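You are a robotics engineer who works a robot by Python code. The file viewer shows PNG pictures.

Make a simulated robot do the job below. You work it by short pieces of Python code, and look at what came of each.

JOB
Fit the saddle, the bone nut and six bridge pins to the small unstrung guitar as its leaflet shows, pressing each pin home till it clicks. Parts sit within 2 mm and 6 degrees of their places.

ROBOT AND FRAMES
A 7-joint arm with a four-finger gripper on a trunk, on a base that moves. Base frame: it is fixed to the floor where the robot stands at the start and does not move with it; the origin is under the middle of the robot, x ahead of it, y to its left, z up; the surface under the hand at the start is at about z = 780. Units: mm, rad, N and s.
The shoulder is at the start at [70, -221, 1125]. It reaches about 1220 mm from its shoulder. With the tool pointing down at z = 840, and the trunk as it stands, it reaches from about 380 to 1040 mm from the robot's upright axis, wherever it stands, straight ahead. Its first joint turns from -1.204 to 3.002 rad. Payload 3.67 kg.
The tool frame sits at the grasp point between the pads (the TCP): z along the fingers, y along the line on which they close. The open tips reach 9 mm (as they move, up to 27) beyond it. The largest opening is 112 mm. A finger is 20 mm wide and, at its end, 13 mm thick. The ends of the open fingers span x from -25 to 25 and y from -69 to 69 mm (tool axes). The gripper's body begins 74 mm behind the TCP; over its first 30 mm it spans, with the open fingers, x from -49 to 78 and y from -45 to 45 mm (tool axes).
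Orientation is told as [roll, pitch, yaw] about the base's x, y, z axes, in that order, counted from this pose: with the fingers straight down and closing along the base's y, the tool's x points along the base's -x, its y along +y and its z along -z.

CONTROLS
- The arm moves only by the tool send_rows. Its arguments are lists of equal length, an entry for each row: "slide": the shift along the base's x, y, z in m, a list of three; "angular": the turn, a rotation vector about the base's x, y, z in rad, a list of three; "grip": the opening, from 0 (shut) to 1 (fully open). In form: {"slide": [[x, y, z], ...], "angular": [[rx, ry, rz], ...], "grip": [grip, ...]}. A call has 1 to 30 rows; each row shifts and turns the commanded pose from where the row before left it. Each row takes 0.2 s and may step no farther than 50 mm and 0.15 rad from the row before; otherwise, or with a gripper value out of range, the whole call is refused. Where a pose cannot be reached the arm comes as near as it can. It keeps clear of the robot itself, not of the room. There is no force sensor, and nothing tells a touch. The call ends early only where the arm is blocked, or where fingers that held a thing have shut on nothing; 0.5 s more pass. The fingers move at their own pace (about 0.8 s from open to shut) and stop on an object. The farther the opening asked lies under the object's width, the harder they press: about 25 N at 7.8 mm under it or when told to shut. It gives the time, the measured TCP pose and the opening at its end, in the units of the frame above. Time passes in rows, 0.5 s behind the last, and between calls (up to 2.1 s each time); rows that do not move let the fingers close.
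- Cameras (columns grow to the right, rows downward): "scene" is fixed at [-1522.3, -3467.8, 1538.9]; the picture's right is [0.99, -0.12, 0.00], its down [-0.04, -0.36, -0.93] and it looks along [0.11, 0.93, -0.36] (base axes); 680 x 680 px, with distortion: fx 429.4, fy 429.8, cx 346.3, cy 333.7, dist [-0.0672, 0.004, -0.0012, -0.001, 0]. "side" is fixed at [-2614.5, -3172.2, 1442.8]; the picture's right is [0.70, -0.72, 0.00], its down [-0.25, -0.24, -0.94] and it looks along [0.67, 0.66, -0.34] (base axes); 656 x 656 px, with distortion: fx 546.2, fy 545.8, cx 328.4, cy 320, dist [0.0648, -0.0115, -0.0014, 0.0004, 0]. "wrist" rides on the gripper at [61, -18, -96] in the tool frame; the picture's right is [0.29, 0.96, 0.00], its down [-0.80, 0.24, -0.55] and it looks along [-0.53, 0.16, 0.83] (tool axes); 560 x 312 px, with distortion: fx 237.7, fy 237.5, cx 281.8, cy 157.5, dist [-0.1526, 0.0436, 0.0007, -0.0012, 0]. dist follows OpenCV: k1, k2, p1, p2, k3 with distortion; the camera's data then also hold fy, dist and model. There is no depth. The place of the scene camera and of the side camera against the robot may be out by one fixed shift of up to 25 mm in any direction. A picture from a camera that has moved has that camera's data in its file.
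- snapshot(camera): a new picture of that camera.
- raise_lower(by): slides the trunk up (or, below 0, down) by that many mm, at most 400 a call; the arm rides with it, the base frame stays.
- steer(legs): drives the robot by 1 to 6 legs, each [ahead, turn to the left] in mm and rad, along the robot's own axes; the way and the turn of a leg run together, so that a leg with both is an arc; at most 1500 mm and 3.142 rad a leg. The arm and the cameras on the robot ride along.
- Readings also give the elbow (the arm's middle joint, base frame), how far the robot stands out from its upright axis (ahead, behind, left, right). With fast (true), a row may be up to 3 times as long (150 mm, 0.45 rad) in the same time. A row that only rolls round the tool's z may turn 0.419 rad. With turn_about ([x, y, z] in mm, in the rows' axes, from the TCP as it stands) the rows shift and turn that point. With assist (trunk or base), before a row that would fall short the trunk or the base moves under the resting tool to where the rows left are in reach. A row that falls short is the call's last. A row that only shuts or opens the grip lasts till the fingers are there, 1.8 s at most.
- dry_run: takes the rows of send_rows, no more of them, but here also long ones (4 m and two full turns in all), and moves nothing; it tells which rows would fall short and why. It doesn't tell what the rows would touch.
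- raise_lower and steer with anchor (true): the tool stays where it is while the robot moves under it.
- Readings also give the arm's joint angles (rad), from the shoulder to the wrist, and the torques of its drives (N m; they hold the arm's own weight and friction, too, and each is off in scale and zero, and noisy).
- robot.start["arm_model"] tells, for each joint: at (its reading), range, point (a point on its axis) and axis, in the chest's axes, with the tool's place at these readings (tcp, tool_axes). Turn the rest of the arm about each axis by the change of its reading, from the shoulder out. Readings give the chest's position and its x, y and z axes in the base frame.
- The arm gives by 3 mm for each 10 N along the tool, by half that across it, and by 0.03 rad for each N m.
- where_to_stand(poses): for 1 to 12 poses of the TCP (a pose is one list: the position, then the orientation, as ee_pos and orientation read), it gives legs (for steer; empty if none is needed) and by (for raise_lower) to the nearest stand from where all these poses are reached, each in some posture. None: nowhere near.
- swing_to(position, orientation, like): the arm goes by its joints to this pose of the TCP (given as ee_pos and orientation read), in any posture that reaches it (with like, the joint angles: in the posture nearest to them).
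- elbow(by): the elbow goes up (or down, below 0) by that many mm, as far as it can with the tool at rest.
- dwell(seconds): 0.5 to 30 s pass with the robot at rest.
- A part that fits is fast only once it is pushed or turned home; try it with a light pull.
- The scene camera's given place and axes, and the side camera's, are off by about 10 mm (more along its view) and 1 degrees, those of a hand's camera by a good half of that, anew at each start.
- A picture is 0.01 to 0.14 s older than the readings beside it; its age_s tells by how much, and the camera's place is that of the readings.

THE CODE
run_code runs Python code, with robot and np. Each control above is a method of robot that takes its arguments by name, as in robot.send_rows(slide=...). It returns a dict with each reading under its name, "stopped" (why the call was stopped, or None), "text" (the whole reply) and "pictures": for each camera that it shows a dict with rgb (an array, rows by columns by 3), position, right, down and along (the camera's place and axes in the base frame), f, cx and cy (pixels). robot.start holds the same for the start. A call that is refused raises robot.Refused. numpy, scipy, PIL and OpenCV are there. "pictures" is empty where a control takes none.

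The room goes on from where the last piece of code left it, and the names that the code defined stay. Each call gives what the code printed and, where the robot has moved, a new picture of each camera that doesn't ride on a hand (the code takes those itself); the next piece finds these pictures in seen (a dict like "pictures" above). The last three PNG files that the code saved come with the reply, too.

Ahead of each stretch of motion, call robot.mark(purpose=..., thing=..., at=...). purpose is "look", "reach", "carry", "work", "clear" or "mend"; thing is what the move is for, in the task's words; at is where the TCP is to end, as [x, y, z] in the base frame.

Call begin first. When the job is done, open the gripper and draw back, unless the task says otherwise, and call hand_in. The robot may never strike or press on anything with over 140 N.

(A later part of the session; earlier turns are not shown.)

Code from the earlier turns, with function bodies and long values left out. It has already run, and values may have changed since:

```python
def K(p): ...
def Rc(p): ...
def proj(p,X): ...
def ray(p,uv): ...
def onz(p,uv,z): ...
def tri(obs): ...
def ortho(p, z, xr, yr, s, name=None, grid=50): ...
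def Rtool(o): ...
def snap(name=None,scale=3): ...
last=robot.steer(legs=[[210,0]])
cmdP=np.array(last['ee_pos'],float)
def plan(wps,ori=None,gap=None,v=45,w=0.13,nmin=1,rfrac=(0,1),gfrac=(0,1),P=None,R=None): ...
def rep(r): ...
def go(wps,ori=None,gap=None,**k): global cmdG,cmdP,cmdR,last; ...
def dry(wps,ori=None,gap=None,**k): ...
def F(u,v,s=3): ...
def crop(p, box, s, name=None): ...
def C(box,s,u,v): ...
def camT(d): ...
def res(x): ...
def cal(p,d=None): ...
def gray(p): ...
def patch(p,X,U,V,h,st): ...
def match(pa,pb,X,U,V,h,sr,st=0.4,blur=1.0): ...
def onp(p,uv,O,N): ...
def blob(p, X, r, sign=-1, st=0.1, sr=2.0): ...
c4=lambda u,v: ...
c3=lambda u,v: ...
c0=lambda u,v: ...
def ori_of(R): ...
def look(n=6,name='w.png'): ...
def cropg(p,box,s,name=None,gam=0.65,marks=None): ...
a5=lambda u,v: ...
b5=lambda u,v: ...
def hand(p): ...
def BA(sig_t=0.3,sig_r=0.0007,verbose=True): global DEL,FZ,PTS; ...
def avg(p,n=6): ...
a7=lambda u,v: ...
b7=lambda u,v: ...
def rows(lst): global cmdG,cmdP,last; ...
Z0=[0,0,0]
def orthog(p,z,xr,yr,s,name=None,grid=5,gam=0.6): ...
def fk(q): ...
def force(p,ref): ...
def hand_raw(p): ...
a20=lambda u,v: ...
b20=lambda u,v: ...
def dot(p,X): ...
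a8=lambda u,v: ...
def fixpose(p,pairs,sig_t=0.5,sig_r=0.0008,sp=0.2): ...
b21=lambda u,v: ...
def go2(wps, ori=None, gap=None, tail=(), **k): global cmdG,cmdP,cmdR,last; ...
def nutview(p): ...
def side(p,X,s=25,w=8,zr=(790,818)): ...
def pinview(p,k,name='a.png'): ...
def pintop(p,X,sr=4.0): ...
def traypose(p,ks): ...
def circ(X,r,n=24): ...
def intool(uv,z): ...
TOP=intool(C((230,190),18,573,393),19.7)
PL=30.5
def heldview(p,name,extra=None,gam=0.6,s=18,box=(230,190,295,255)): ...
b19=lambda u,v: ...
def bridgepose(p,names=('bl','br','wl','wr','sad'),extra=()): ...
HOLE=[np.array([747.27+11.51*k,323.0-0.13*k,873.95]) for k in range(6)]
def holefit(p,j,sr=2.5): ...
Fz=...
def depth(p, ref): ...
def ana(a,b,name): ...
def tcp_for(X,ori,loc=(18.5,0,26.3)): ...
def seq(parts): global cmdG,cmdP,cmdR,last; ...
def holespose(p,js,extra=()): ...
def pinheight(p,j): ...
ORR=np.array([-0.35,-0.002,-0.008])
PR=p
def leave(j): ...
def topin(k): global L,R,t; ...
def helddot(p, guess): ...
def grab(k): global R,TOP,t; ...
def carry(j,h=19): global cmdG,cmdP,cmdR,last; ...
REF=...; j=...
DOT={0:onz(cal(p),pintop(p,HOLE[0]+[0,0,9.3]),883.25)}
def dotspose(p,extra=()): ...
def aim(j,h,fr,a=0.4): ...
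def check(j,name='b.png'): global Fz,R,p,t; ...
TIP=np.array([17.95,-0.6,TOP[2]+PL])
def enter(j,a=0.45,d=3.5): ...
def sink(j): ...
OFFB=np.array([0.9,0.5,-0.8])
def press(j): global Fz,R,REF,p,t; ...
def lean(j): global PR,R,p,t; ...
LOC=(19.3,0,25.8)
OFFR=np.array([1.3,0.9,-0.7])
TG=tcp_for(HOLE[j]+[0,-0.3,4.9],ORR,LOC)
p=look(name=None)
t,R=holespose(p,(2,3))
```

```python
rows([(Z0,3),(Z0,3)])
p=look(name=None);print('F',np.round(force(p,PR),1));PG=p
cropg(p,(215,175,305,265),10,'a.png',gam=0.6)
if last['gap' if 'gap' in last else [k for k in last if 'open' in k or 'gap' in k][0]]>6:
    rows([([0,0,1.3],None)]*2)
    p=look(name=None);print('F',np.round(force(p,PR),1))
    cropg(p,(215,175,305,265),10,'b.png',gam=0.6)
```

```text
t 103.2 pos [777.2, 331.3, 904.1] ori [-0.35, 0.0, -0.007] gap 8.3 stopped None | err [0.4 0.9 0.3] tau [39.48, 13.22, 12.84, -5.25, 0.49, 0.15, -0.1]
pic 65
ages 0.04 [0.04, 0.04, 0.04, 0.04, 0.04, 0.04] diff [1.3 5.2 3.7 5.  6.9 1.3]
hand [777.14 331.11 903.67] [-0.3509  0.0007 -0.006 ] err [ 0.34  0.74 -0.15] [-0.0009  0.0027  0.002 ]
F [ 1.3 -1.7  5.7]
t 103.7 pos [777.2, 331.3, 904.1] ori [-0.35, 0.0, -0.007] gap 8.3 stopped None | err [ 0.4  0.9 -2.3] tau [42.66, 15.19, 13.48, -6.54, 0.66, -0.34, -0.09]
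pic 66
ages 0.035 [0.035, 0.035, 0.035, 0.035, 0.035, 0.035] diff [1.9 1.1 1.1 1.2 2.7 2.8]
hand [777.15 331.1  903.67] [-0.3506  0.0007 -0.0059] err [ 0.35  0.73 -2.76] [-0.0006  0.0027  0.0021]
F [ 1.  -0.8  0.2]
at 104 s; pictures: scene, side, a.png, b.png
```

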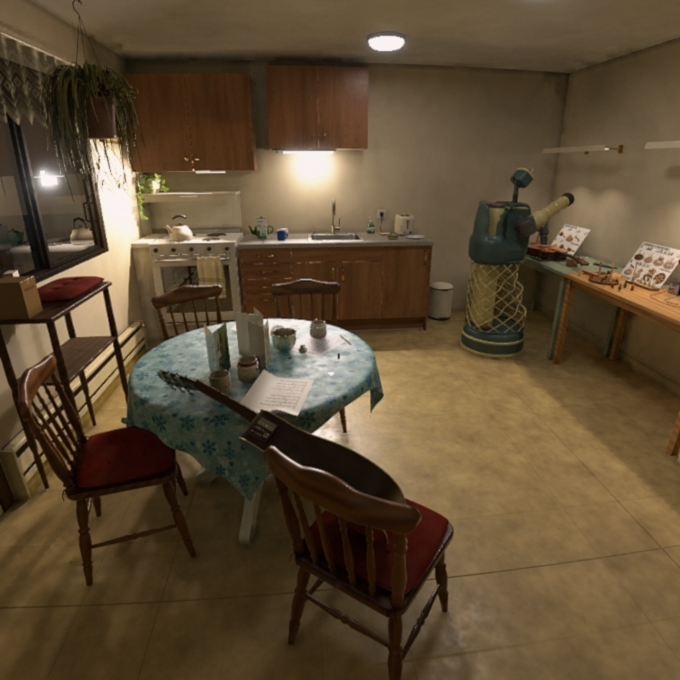

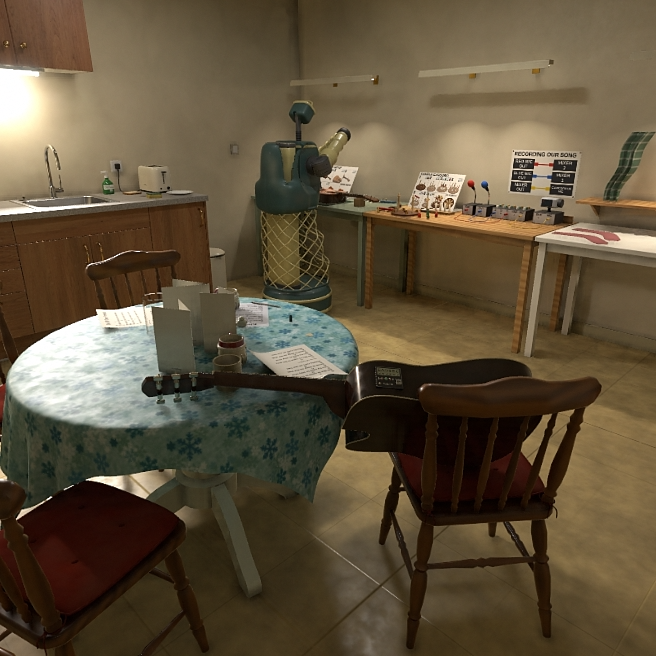

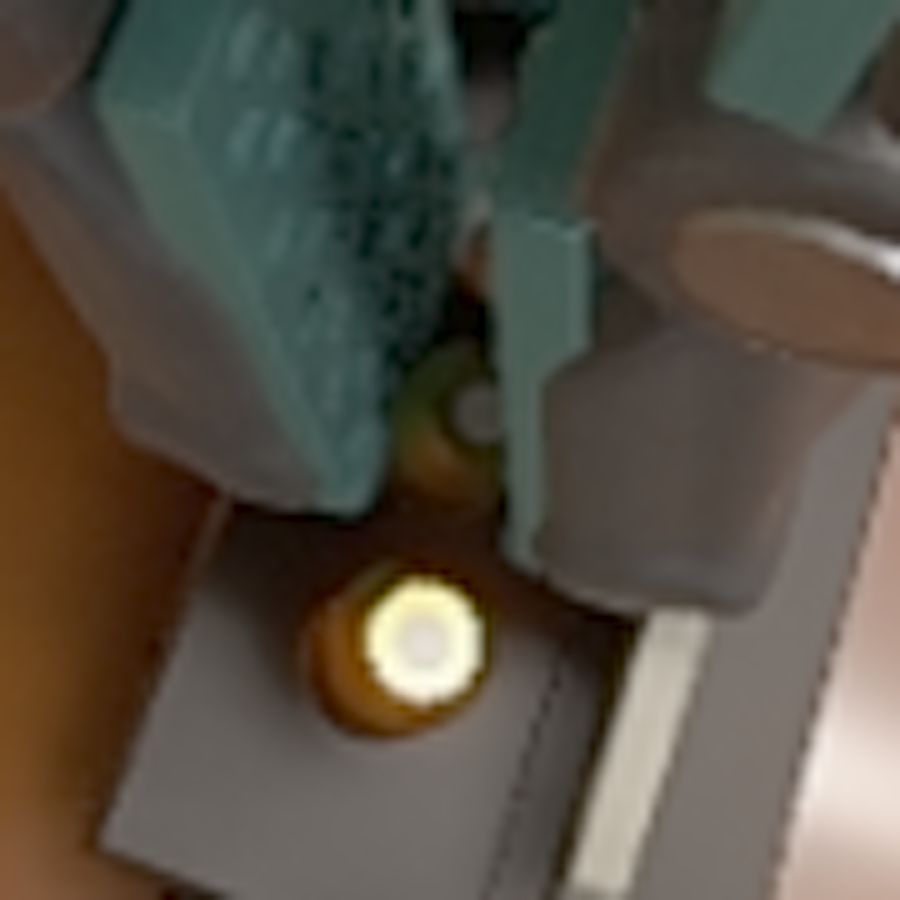

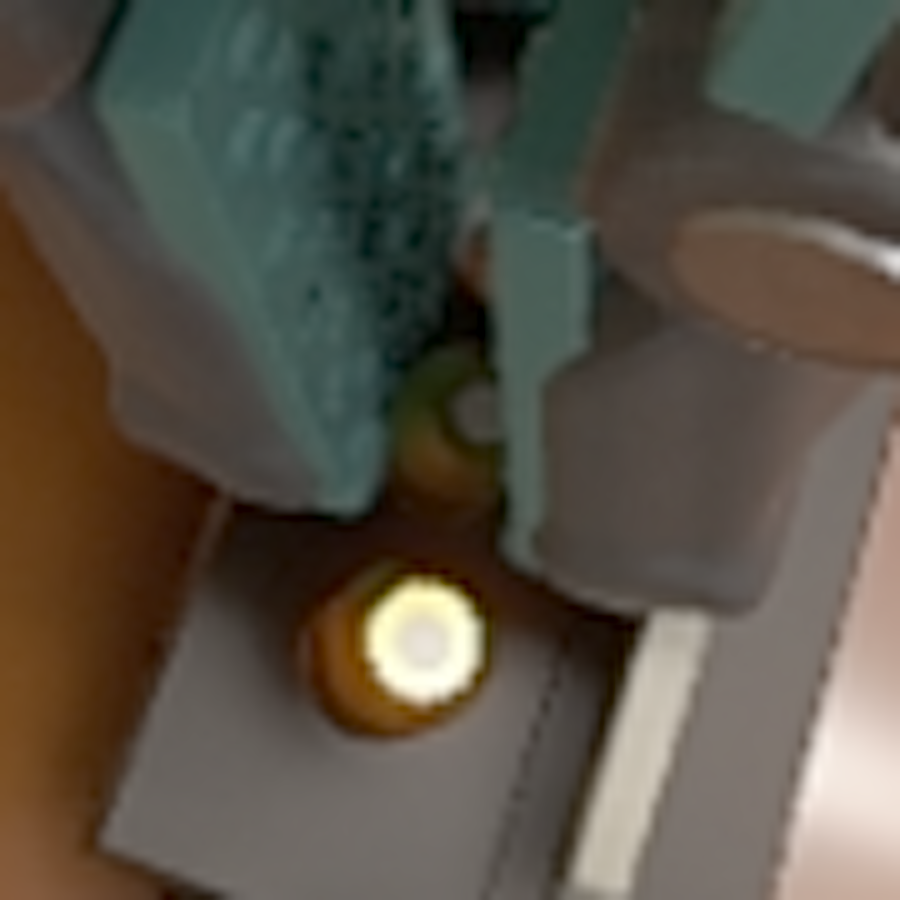

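```python
rows([([0,0,1.5],None)])
p=look(name=None);print('F',np.round(force(p,PR),1))
cropg(p,(215,175,305,265),10,'b.png',gam=0.6);print([k for k in last])
```

```text
t 104.4 pos [778.2, 332.8, 907.8] ori [-0.35, 0.003, -0.008] gap 0.0 stopped None | err [ 1.4  2.4 -0.1] tau [40.08, 15.07, 11.52, -4.97, 0.37, -0.87, -0.06]
pic 67
ages 0.021 [0.021, 0.021, 0.021, 0.021, 0.021, 0.021] diff [1.8 1.7 2.9 2.6 4.2 4.1]
hand [778.22 332.6  907.41] [-0.3493  0.0028 -0.0075] err [ 1.42  2.24 -0.51] [0.0007 0.0048 0.0005]
F [1.  2.5 4.4]
['stopped', 'text', 'time_s', 'ee_pos', 'orientation', 'finger_gap', 'joint angles', 'joint torques', 'elbow', "joints allow a turn about the tool's z of", 'trunk travel left (down, up)', 'robot x, y, heading', 'stands out', 'chest position', 'chest axes', 'pictures']
at 104 s; pictures: scene, side, b.png
```

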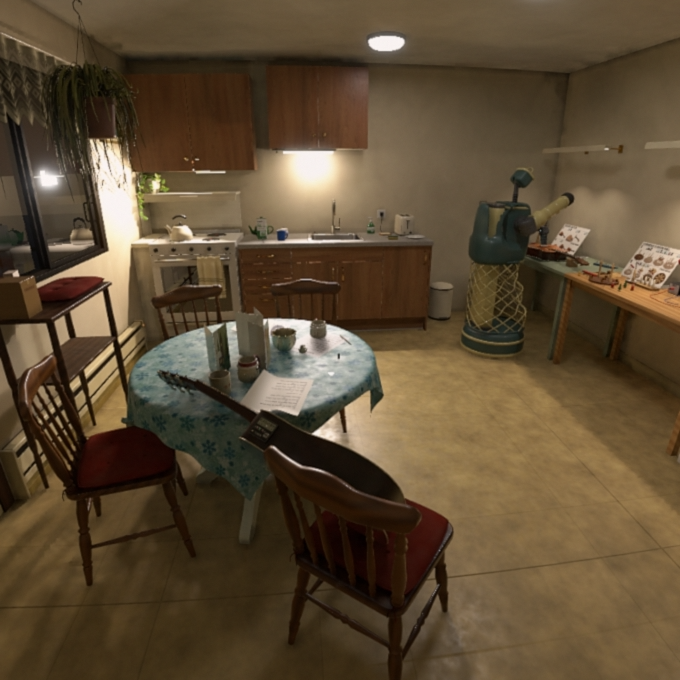

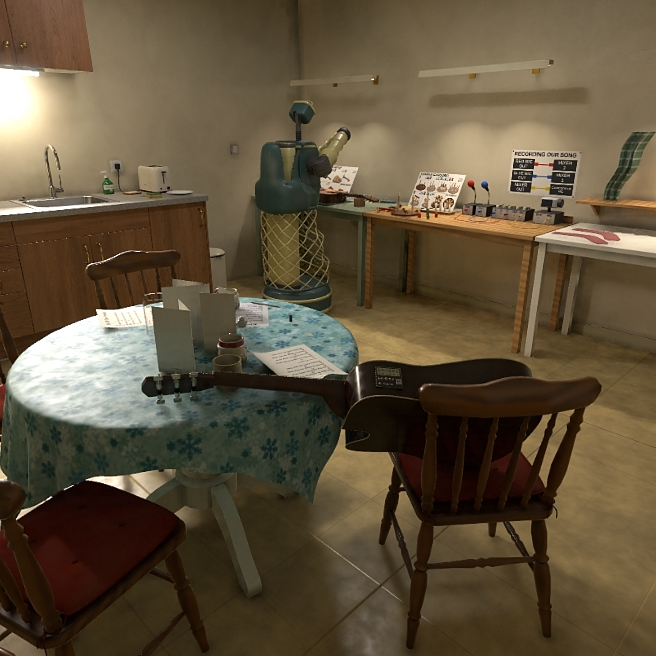

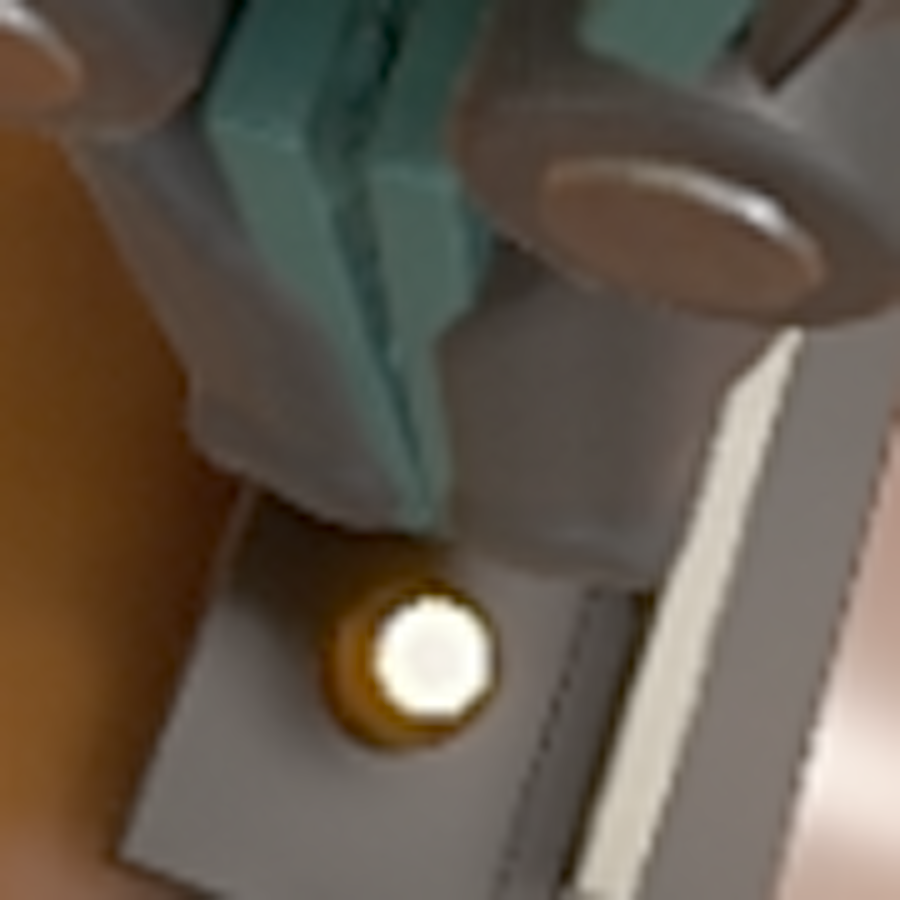

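```python
p=leave(j)
```

```text
t 106.5 pos [777.8, 334.4, 928.4] ori [-0.348, -0.005, -0.009] gap 18.0 stopped None | err [ 1.   0.  -1.5] tau [41.68, 15.66, 14.46, -7.19, 0.56, -0.77, -0.16]
pic 68
ages 0.044 [0.044, 0.044, 0.044, 0.044, 0.044, 0.044] diff [1.4 1.1 1.1 1.6 1.7 4.1]
hand [777.24 334.45 928.29] [-0.3491 -0.0057 -0.0084] err [ 0.44  0.09 -1.64] [ 0.0009 -0.0037 -0.0004]
fixed hand [777.34 335.22 927.92] err [ 0.54  0.85 -2.01] res px [-0.02  0.1   0.15  0.05 -0.09 -0.15]
pin 0 top above bridge 8.9 miss px 0.44
pin 1 top above bridge 8.7 miss px 0.42
at 107 s; pictures: scene, side, a.png
```

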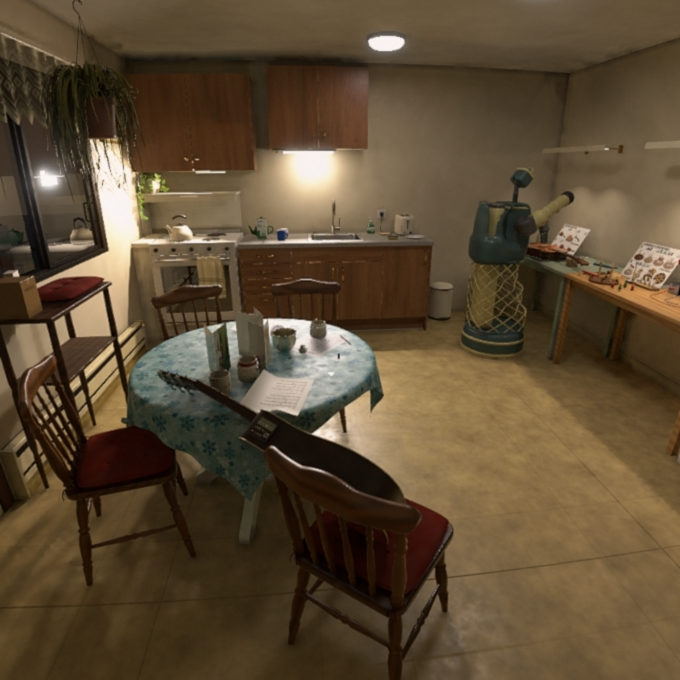

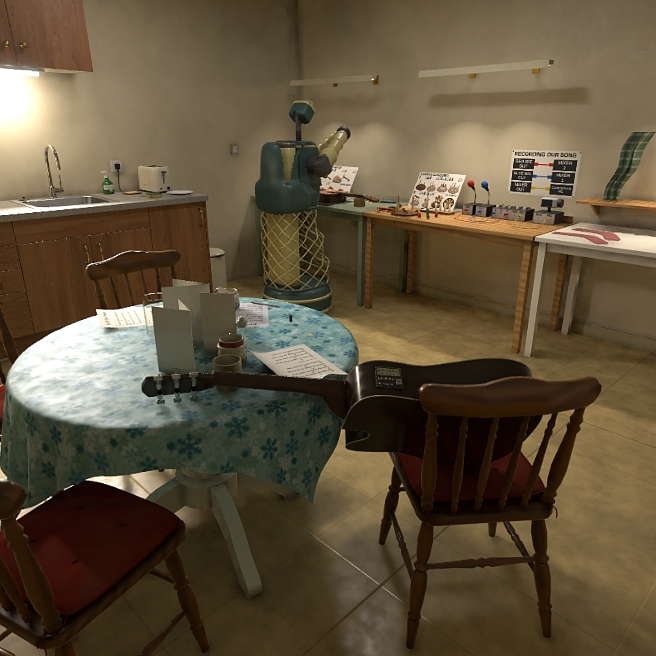

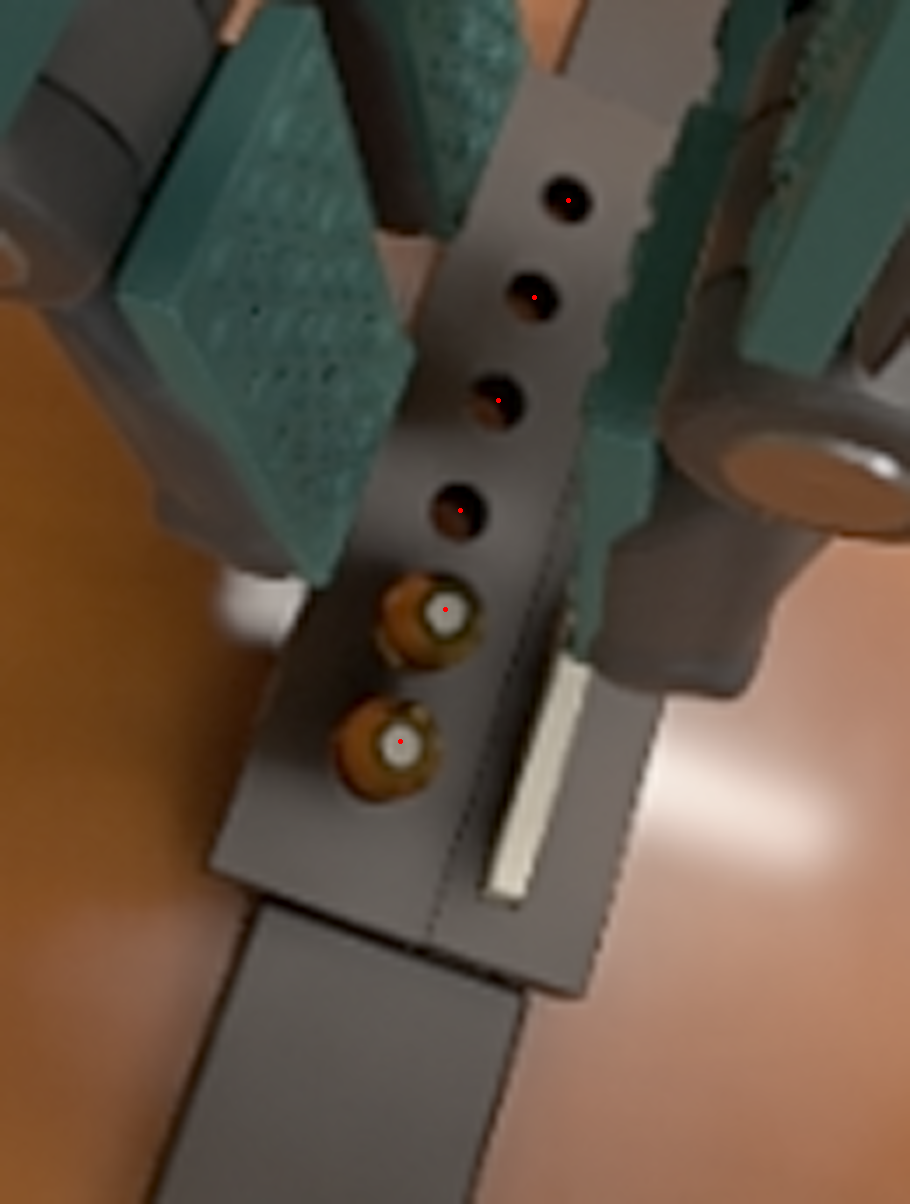

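```python
k=3;j=2
p=topin(k);crop(p,(0,0,560,312),2,'w.png')
```

```text
t 110.8 pos [1096.3, -195.9, 844.7] ori [0.003, 0.0, -0.301] gap 18.0 stopped None | err [ 2.8 -0.3 -1.8] tau [54.21, -2.59, 17.02, -4.99, 0.53, -0.05, -0.01]
pic 69
ages 0.024 [0.024, 0.024, 0.024, 0.024, 0.024, 0.024] diff [2.8 1.3 1.1 1.5 1.1 1.6]
hand [1095.23 -195.65  844.71] [ 0.0032 -0.0004 -0.3011] err [ 1.69 -0.07 -1.79] [ 0.0022 -0.0014 -0.0011]
fixed hand [1094.34 -195.59  844.22] err [ 0.8  -0.01 -2.28] res px [ 0.16  0.41 -0.06 -0.1  -0.1  -0.16 -0.   -0.2 ]
pin top seen [1075.74 -190.25  813.5 ] in tool [19.33 -0.65 30.74]
at 111 s; pictures: scene, side, b.png, w.png
```

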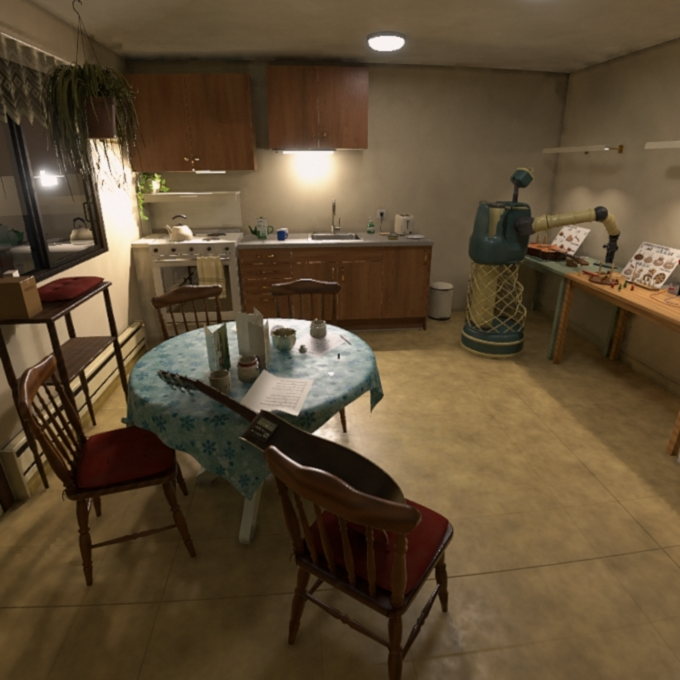

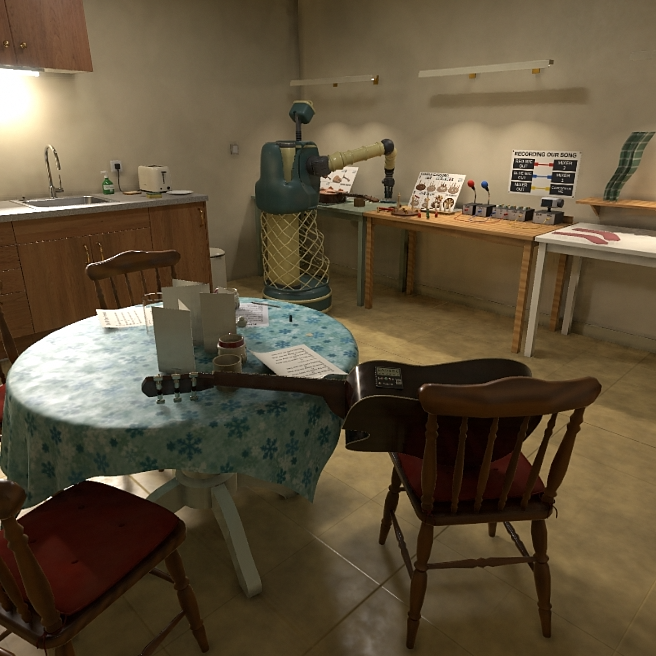

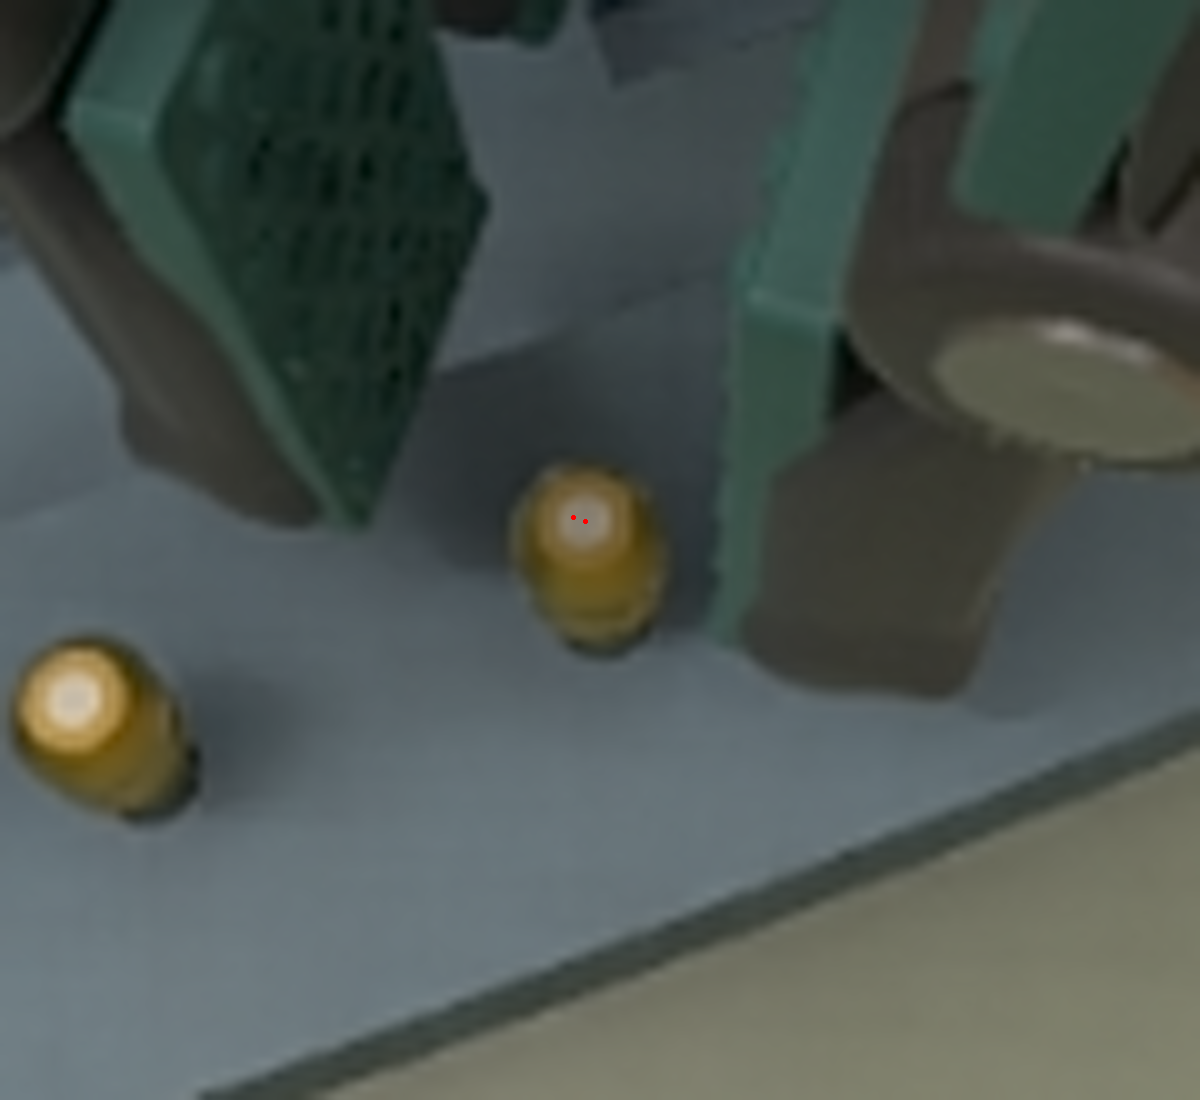

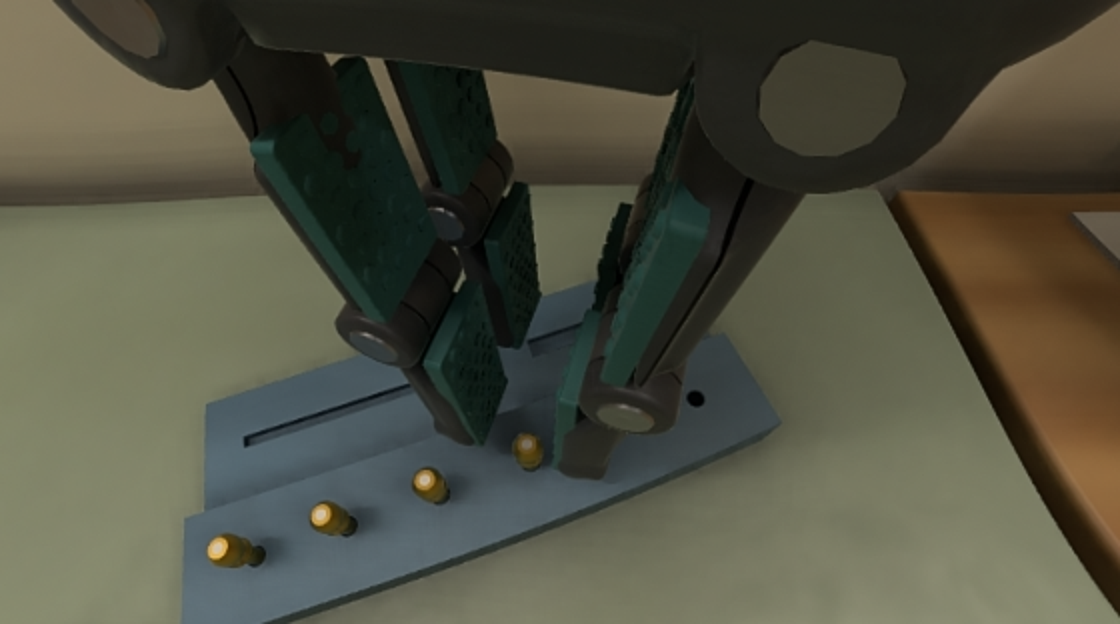

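```python
p=grab(k);heldview(p,'b.png')
```

```text
t 112.6 pos [1095.1, -195.4, 833.9] ori [0.003, 0.001, -0.301] gap 8.2 stopped None | err [ 1.6  0.5 -1.4] tau [54.73, -1.69, 15.89, -4.27, 0.51, -0.09, -0.04]
pic 70
ages 0.03 [0.03, 0.03, 0.03, 0.03, 0.03, 0.03] diff [1.2 4.1 1.3 2.2 4.1 3.3]
hand [1095.01 -195.93  834.03] [ 0.0031 -0.0003 -0.3011] err [ 1.51 -0.02 -1.27] [ 0.0021 -0.0013 -0.0011]
fixed hand [1094.13 -196.26  833.93] err [ 0.63 -0.35 -1.37] res px [ 0.06  0.36  0.12 -0.09 -0.19 -0.3 ]
top by pose [19.46032754  0.06635254 20.43986717]
top by dot [19.11032754 -0.15       20.43986717]
at 113 s; pictures: scene, side, b.png
```

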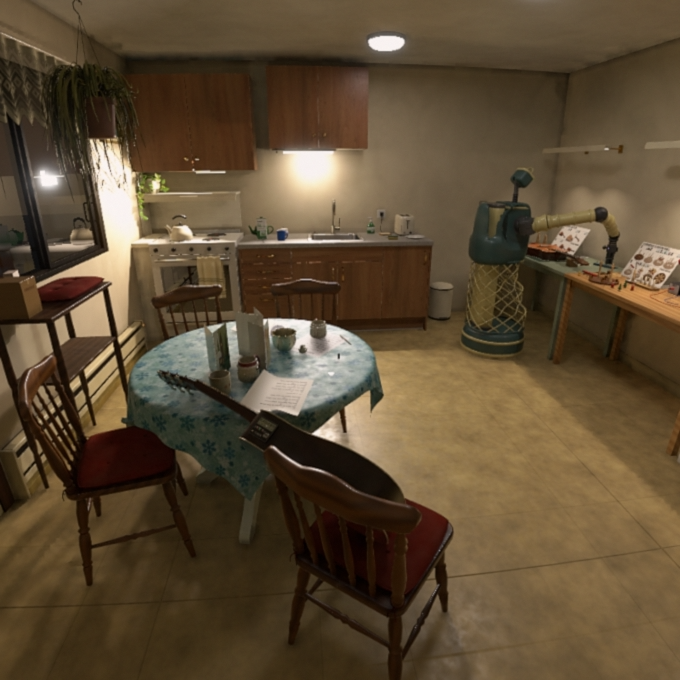

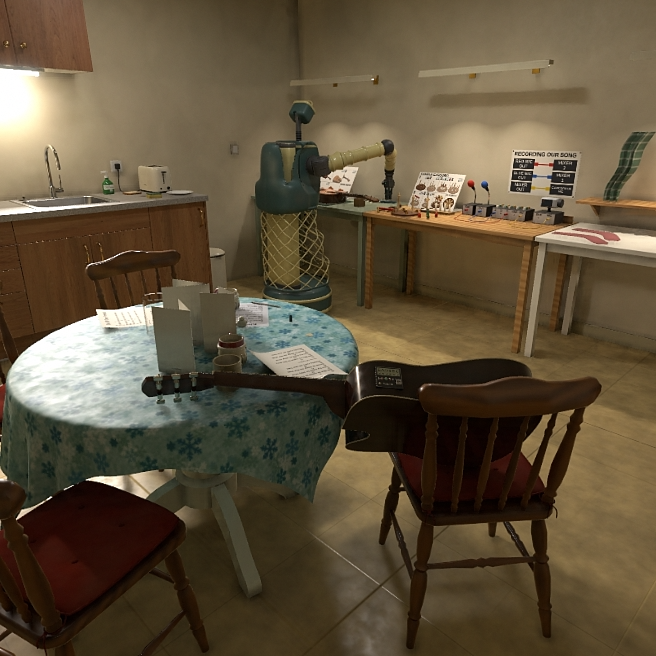

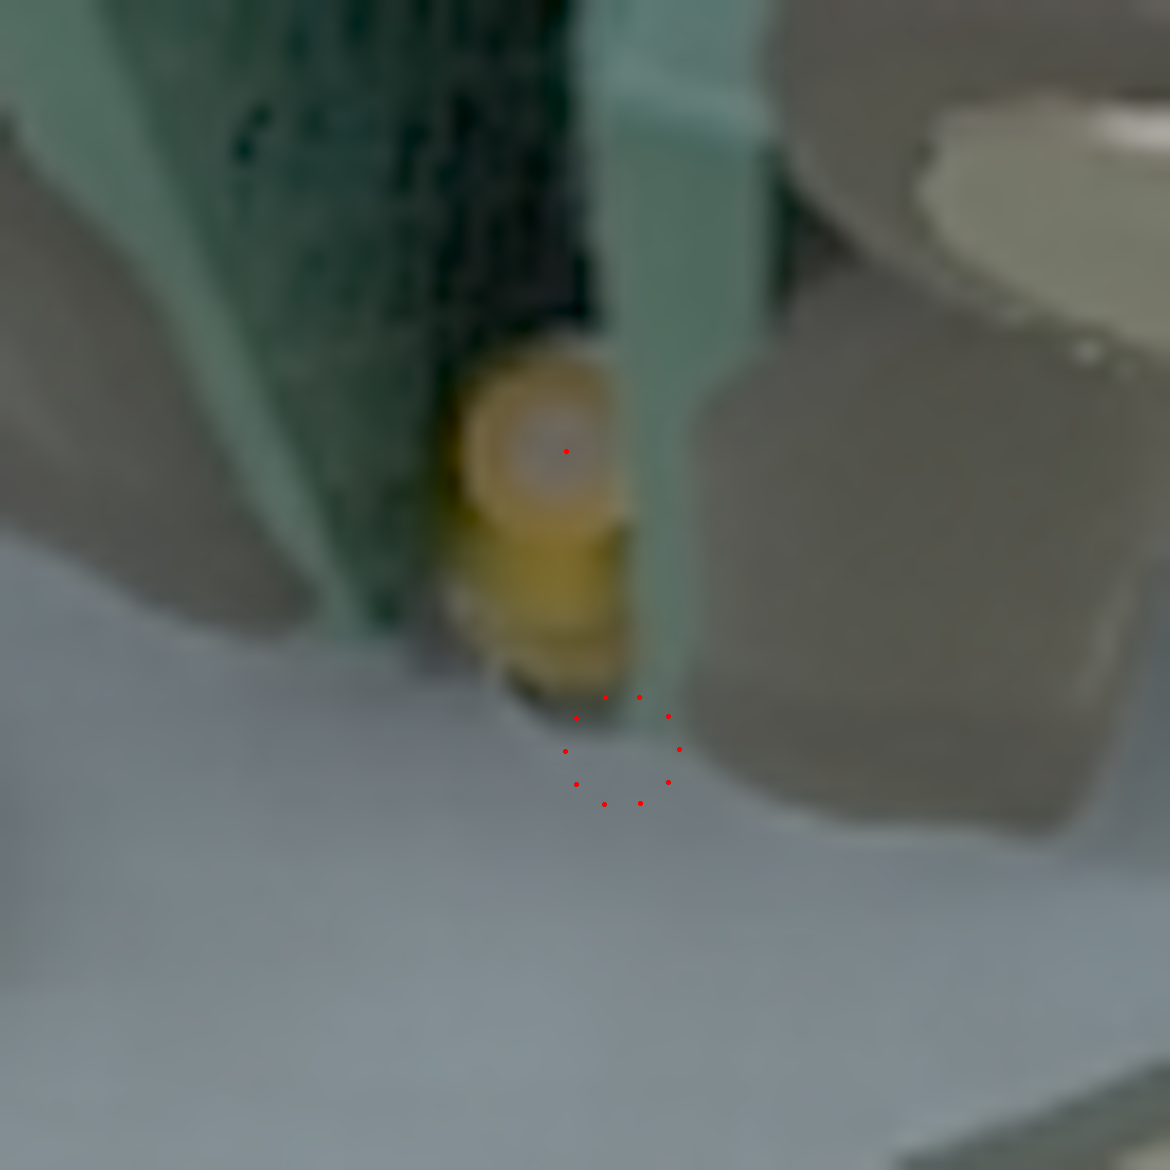

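```python
p=carry(j);REF=p
t,R=holefit(p,j);TOP=helddot(p,TOP);print(TOP);TIP=np.array([TOP[0],0,TOP[2]+PL])
for kk in range(j): print(kk,onz(cal(p),pintop(p,HOLE[kk]+[0,0,9.3]),883.25),DOT.get(kk))
heldview(p,'b.png',proj(cal(p),circ(HOLE[j],2.85)),box=(230,195,295,265))
cropg(p,(230,195,295,265),18,'a.png',gam=0.6)
```

```text
t 117.8 pos [788.7, 322.1, 944.5] ori [-0.002, -0.005, -0.004] gap 8.2 stopped None | err [ 0.2 -0.1 -0.2] tau [43.9, 11.81, 16.2, -7.04, 0.44, -0.01, -0.05]
pic 71
ages 0.046 [0.046, 0.046, 0.046, 0.046, 0.046, 0.046] diff [1.1 1.2 1.7 2.1 2.5 5.1]
hand [788.37 321.76 944.99] [-0.0019 -0.0051 -0.0029] err [-0.13 -0.48  0.3 ] [ 0.0011 -0.0031  0.0051]
hole seen [770.74 322.04 873.95] score 1119
fixed hand [787.93 322.45 944.98] err [-0.57  0.21  0.29] res px [ 0.01 -0.  ]
[19.06032754  0.         20.43986717]
0 [747.205 322.735 883.25 ] [747.305 322.935 883.25 ]
1 [758.815 322.705 883.25 ] None
at 118 s; pictures: scene, side, b.png, a.png
```

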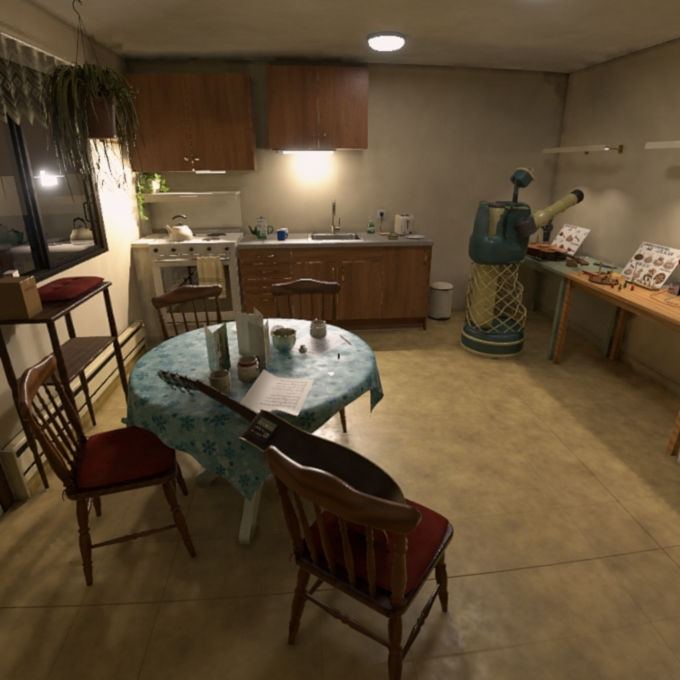

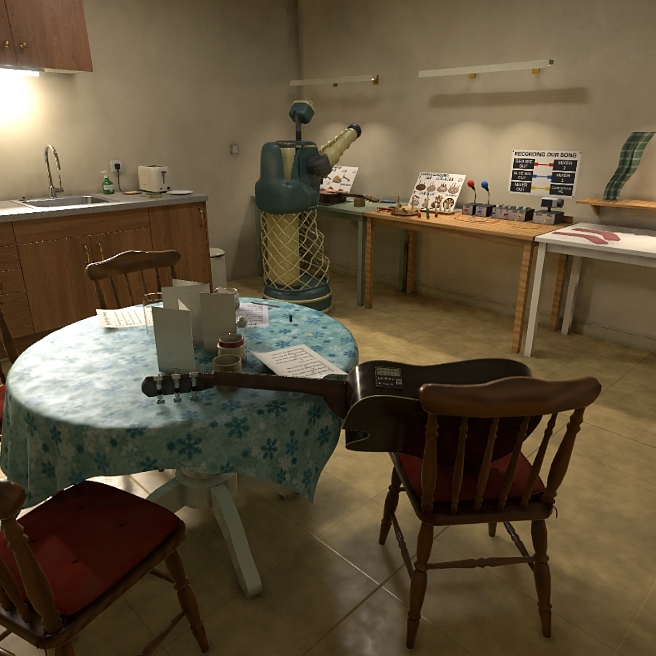

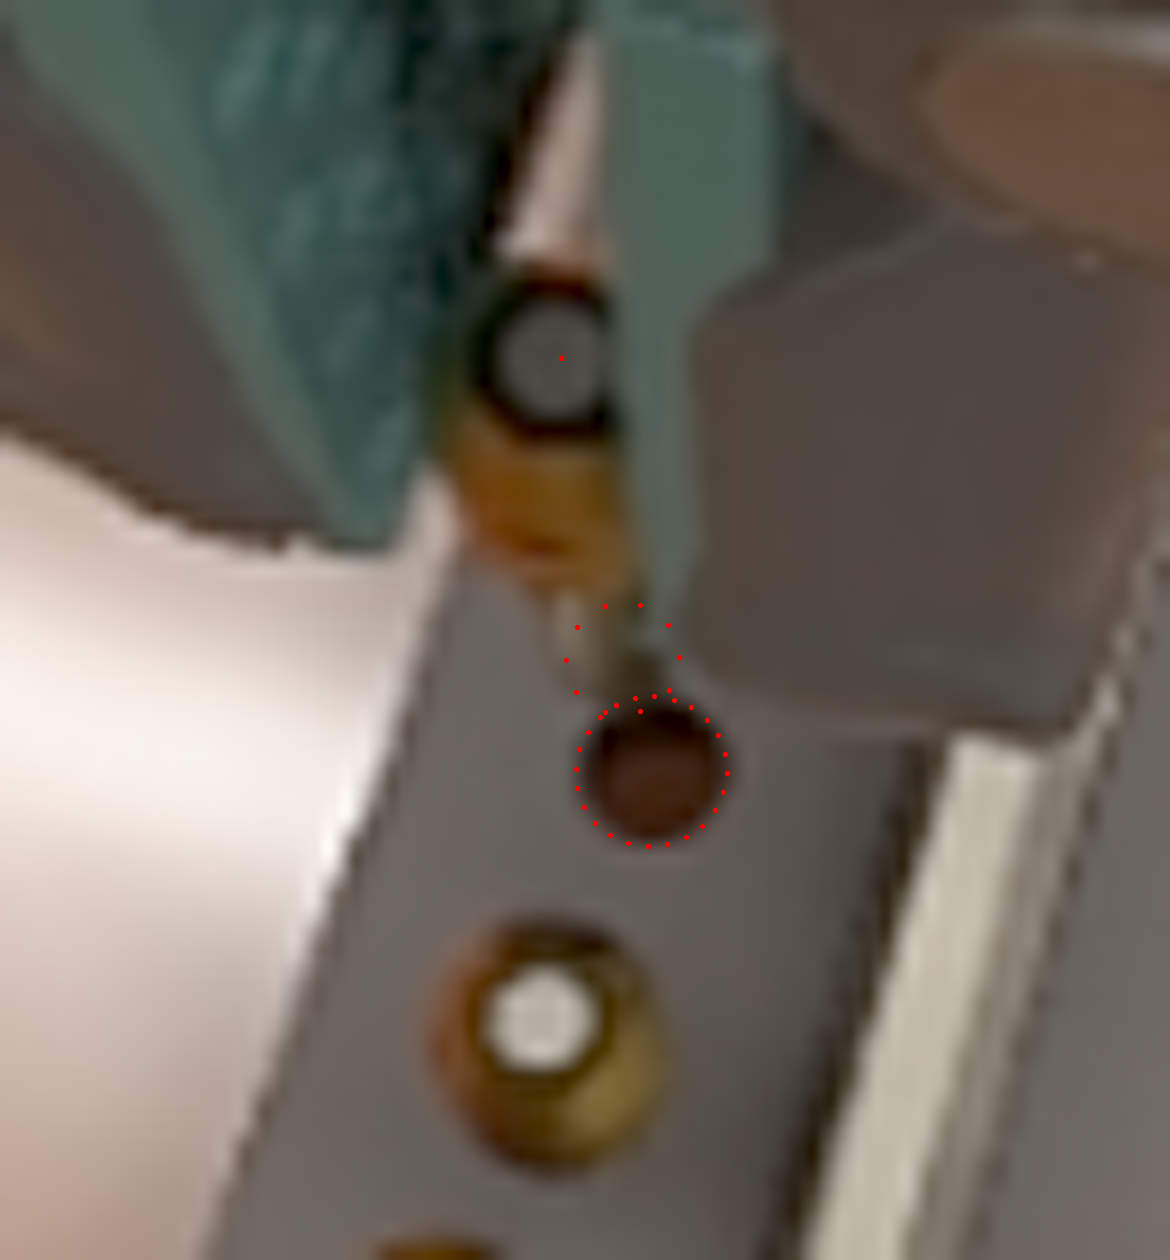

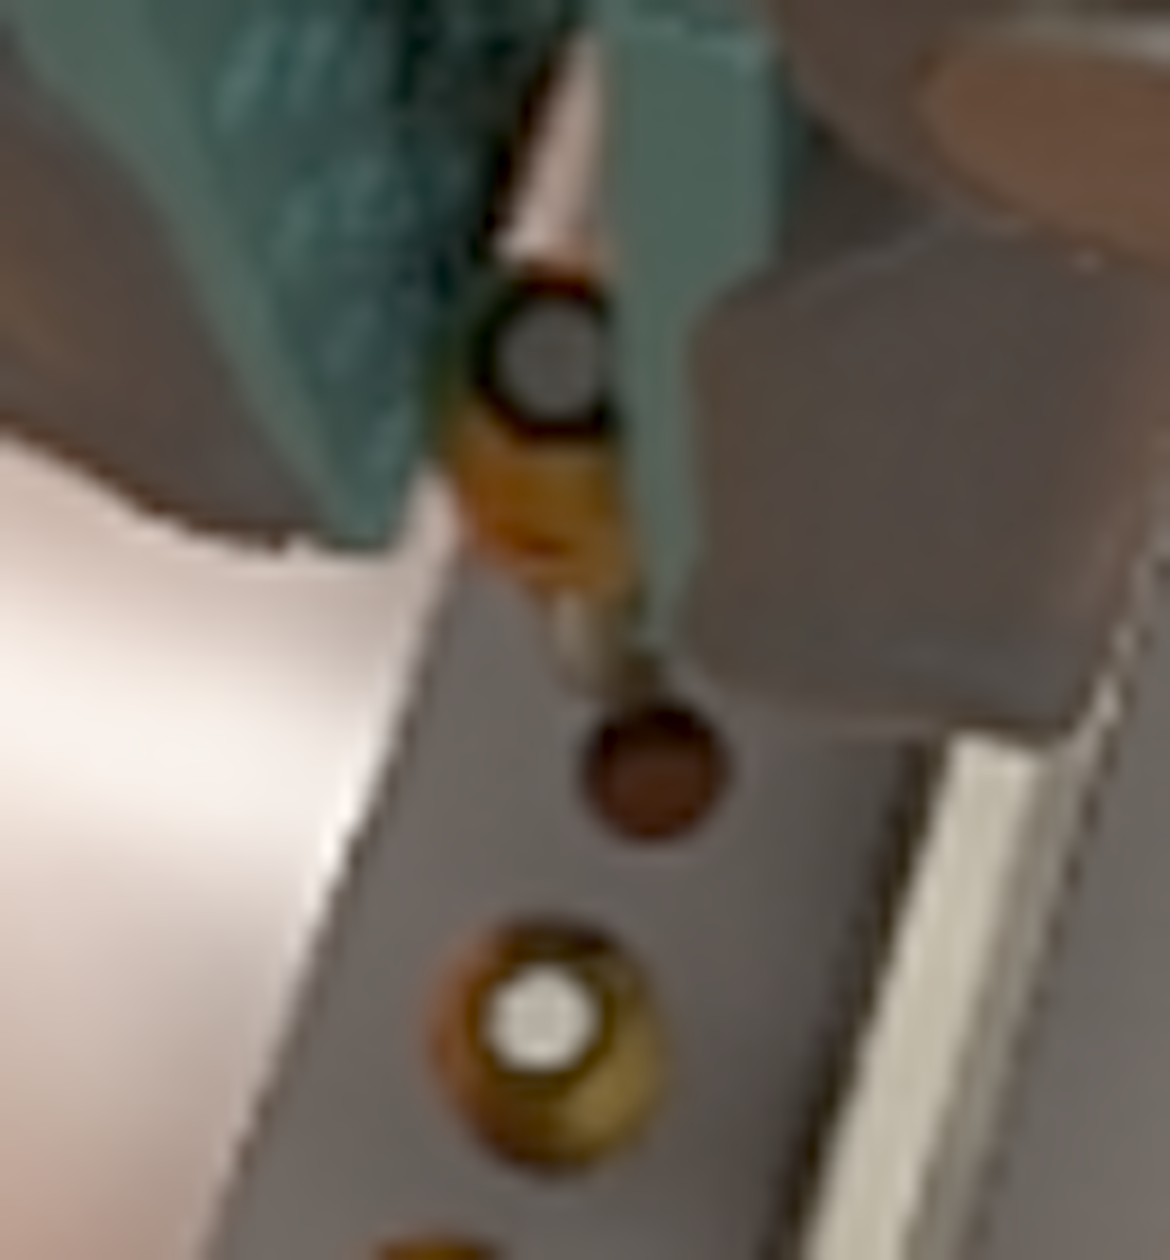

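```python
DOT[1]=np.array([758.85,322.8,883.25]);TIP=TIP+[-0.15,0.25,0]
aim(j,2.0,(.25,.35,.27,.13));check(j)
```

```text
t 118.9 pos [788.5, 322.3, 926.0] ori [-0.004, -0.007, -0.002] gap 8.2 stopped None | err [-0.1  0.2 -1.4] tau [43.71, 12.25, 15.86, -6.1, 0.49, -0.05, 0.01]
pic 72
ages 0.05 [0.05, 0.05, 0.05, 0.05, 0.05, 0.05] diff [2.7 2.1 2.5 2.3 1.3 1.4]
hand [788.65 322.31 925.9 ] [-0.004  -0.0059 -0.0025] err [ 0.02  0.17 -1.45] [-0.001  -0.0039  0.0055]
fixed hand [788.83 322.19 926.17] err [ 0.2   0.05 -1.18] res px [ 0.11 -0.04 -0.11  0.04]
F [0.7 0.9 0.4] tip-hole [-0.07 -0.46  1.17]
at 119 s; pictures: scene, side, b.png
```

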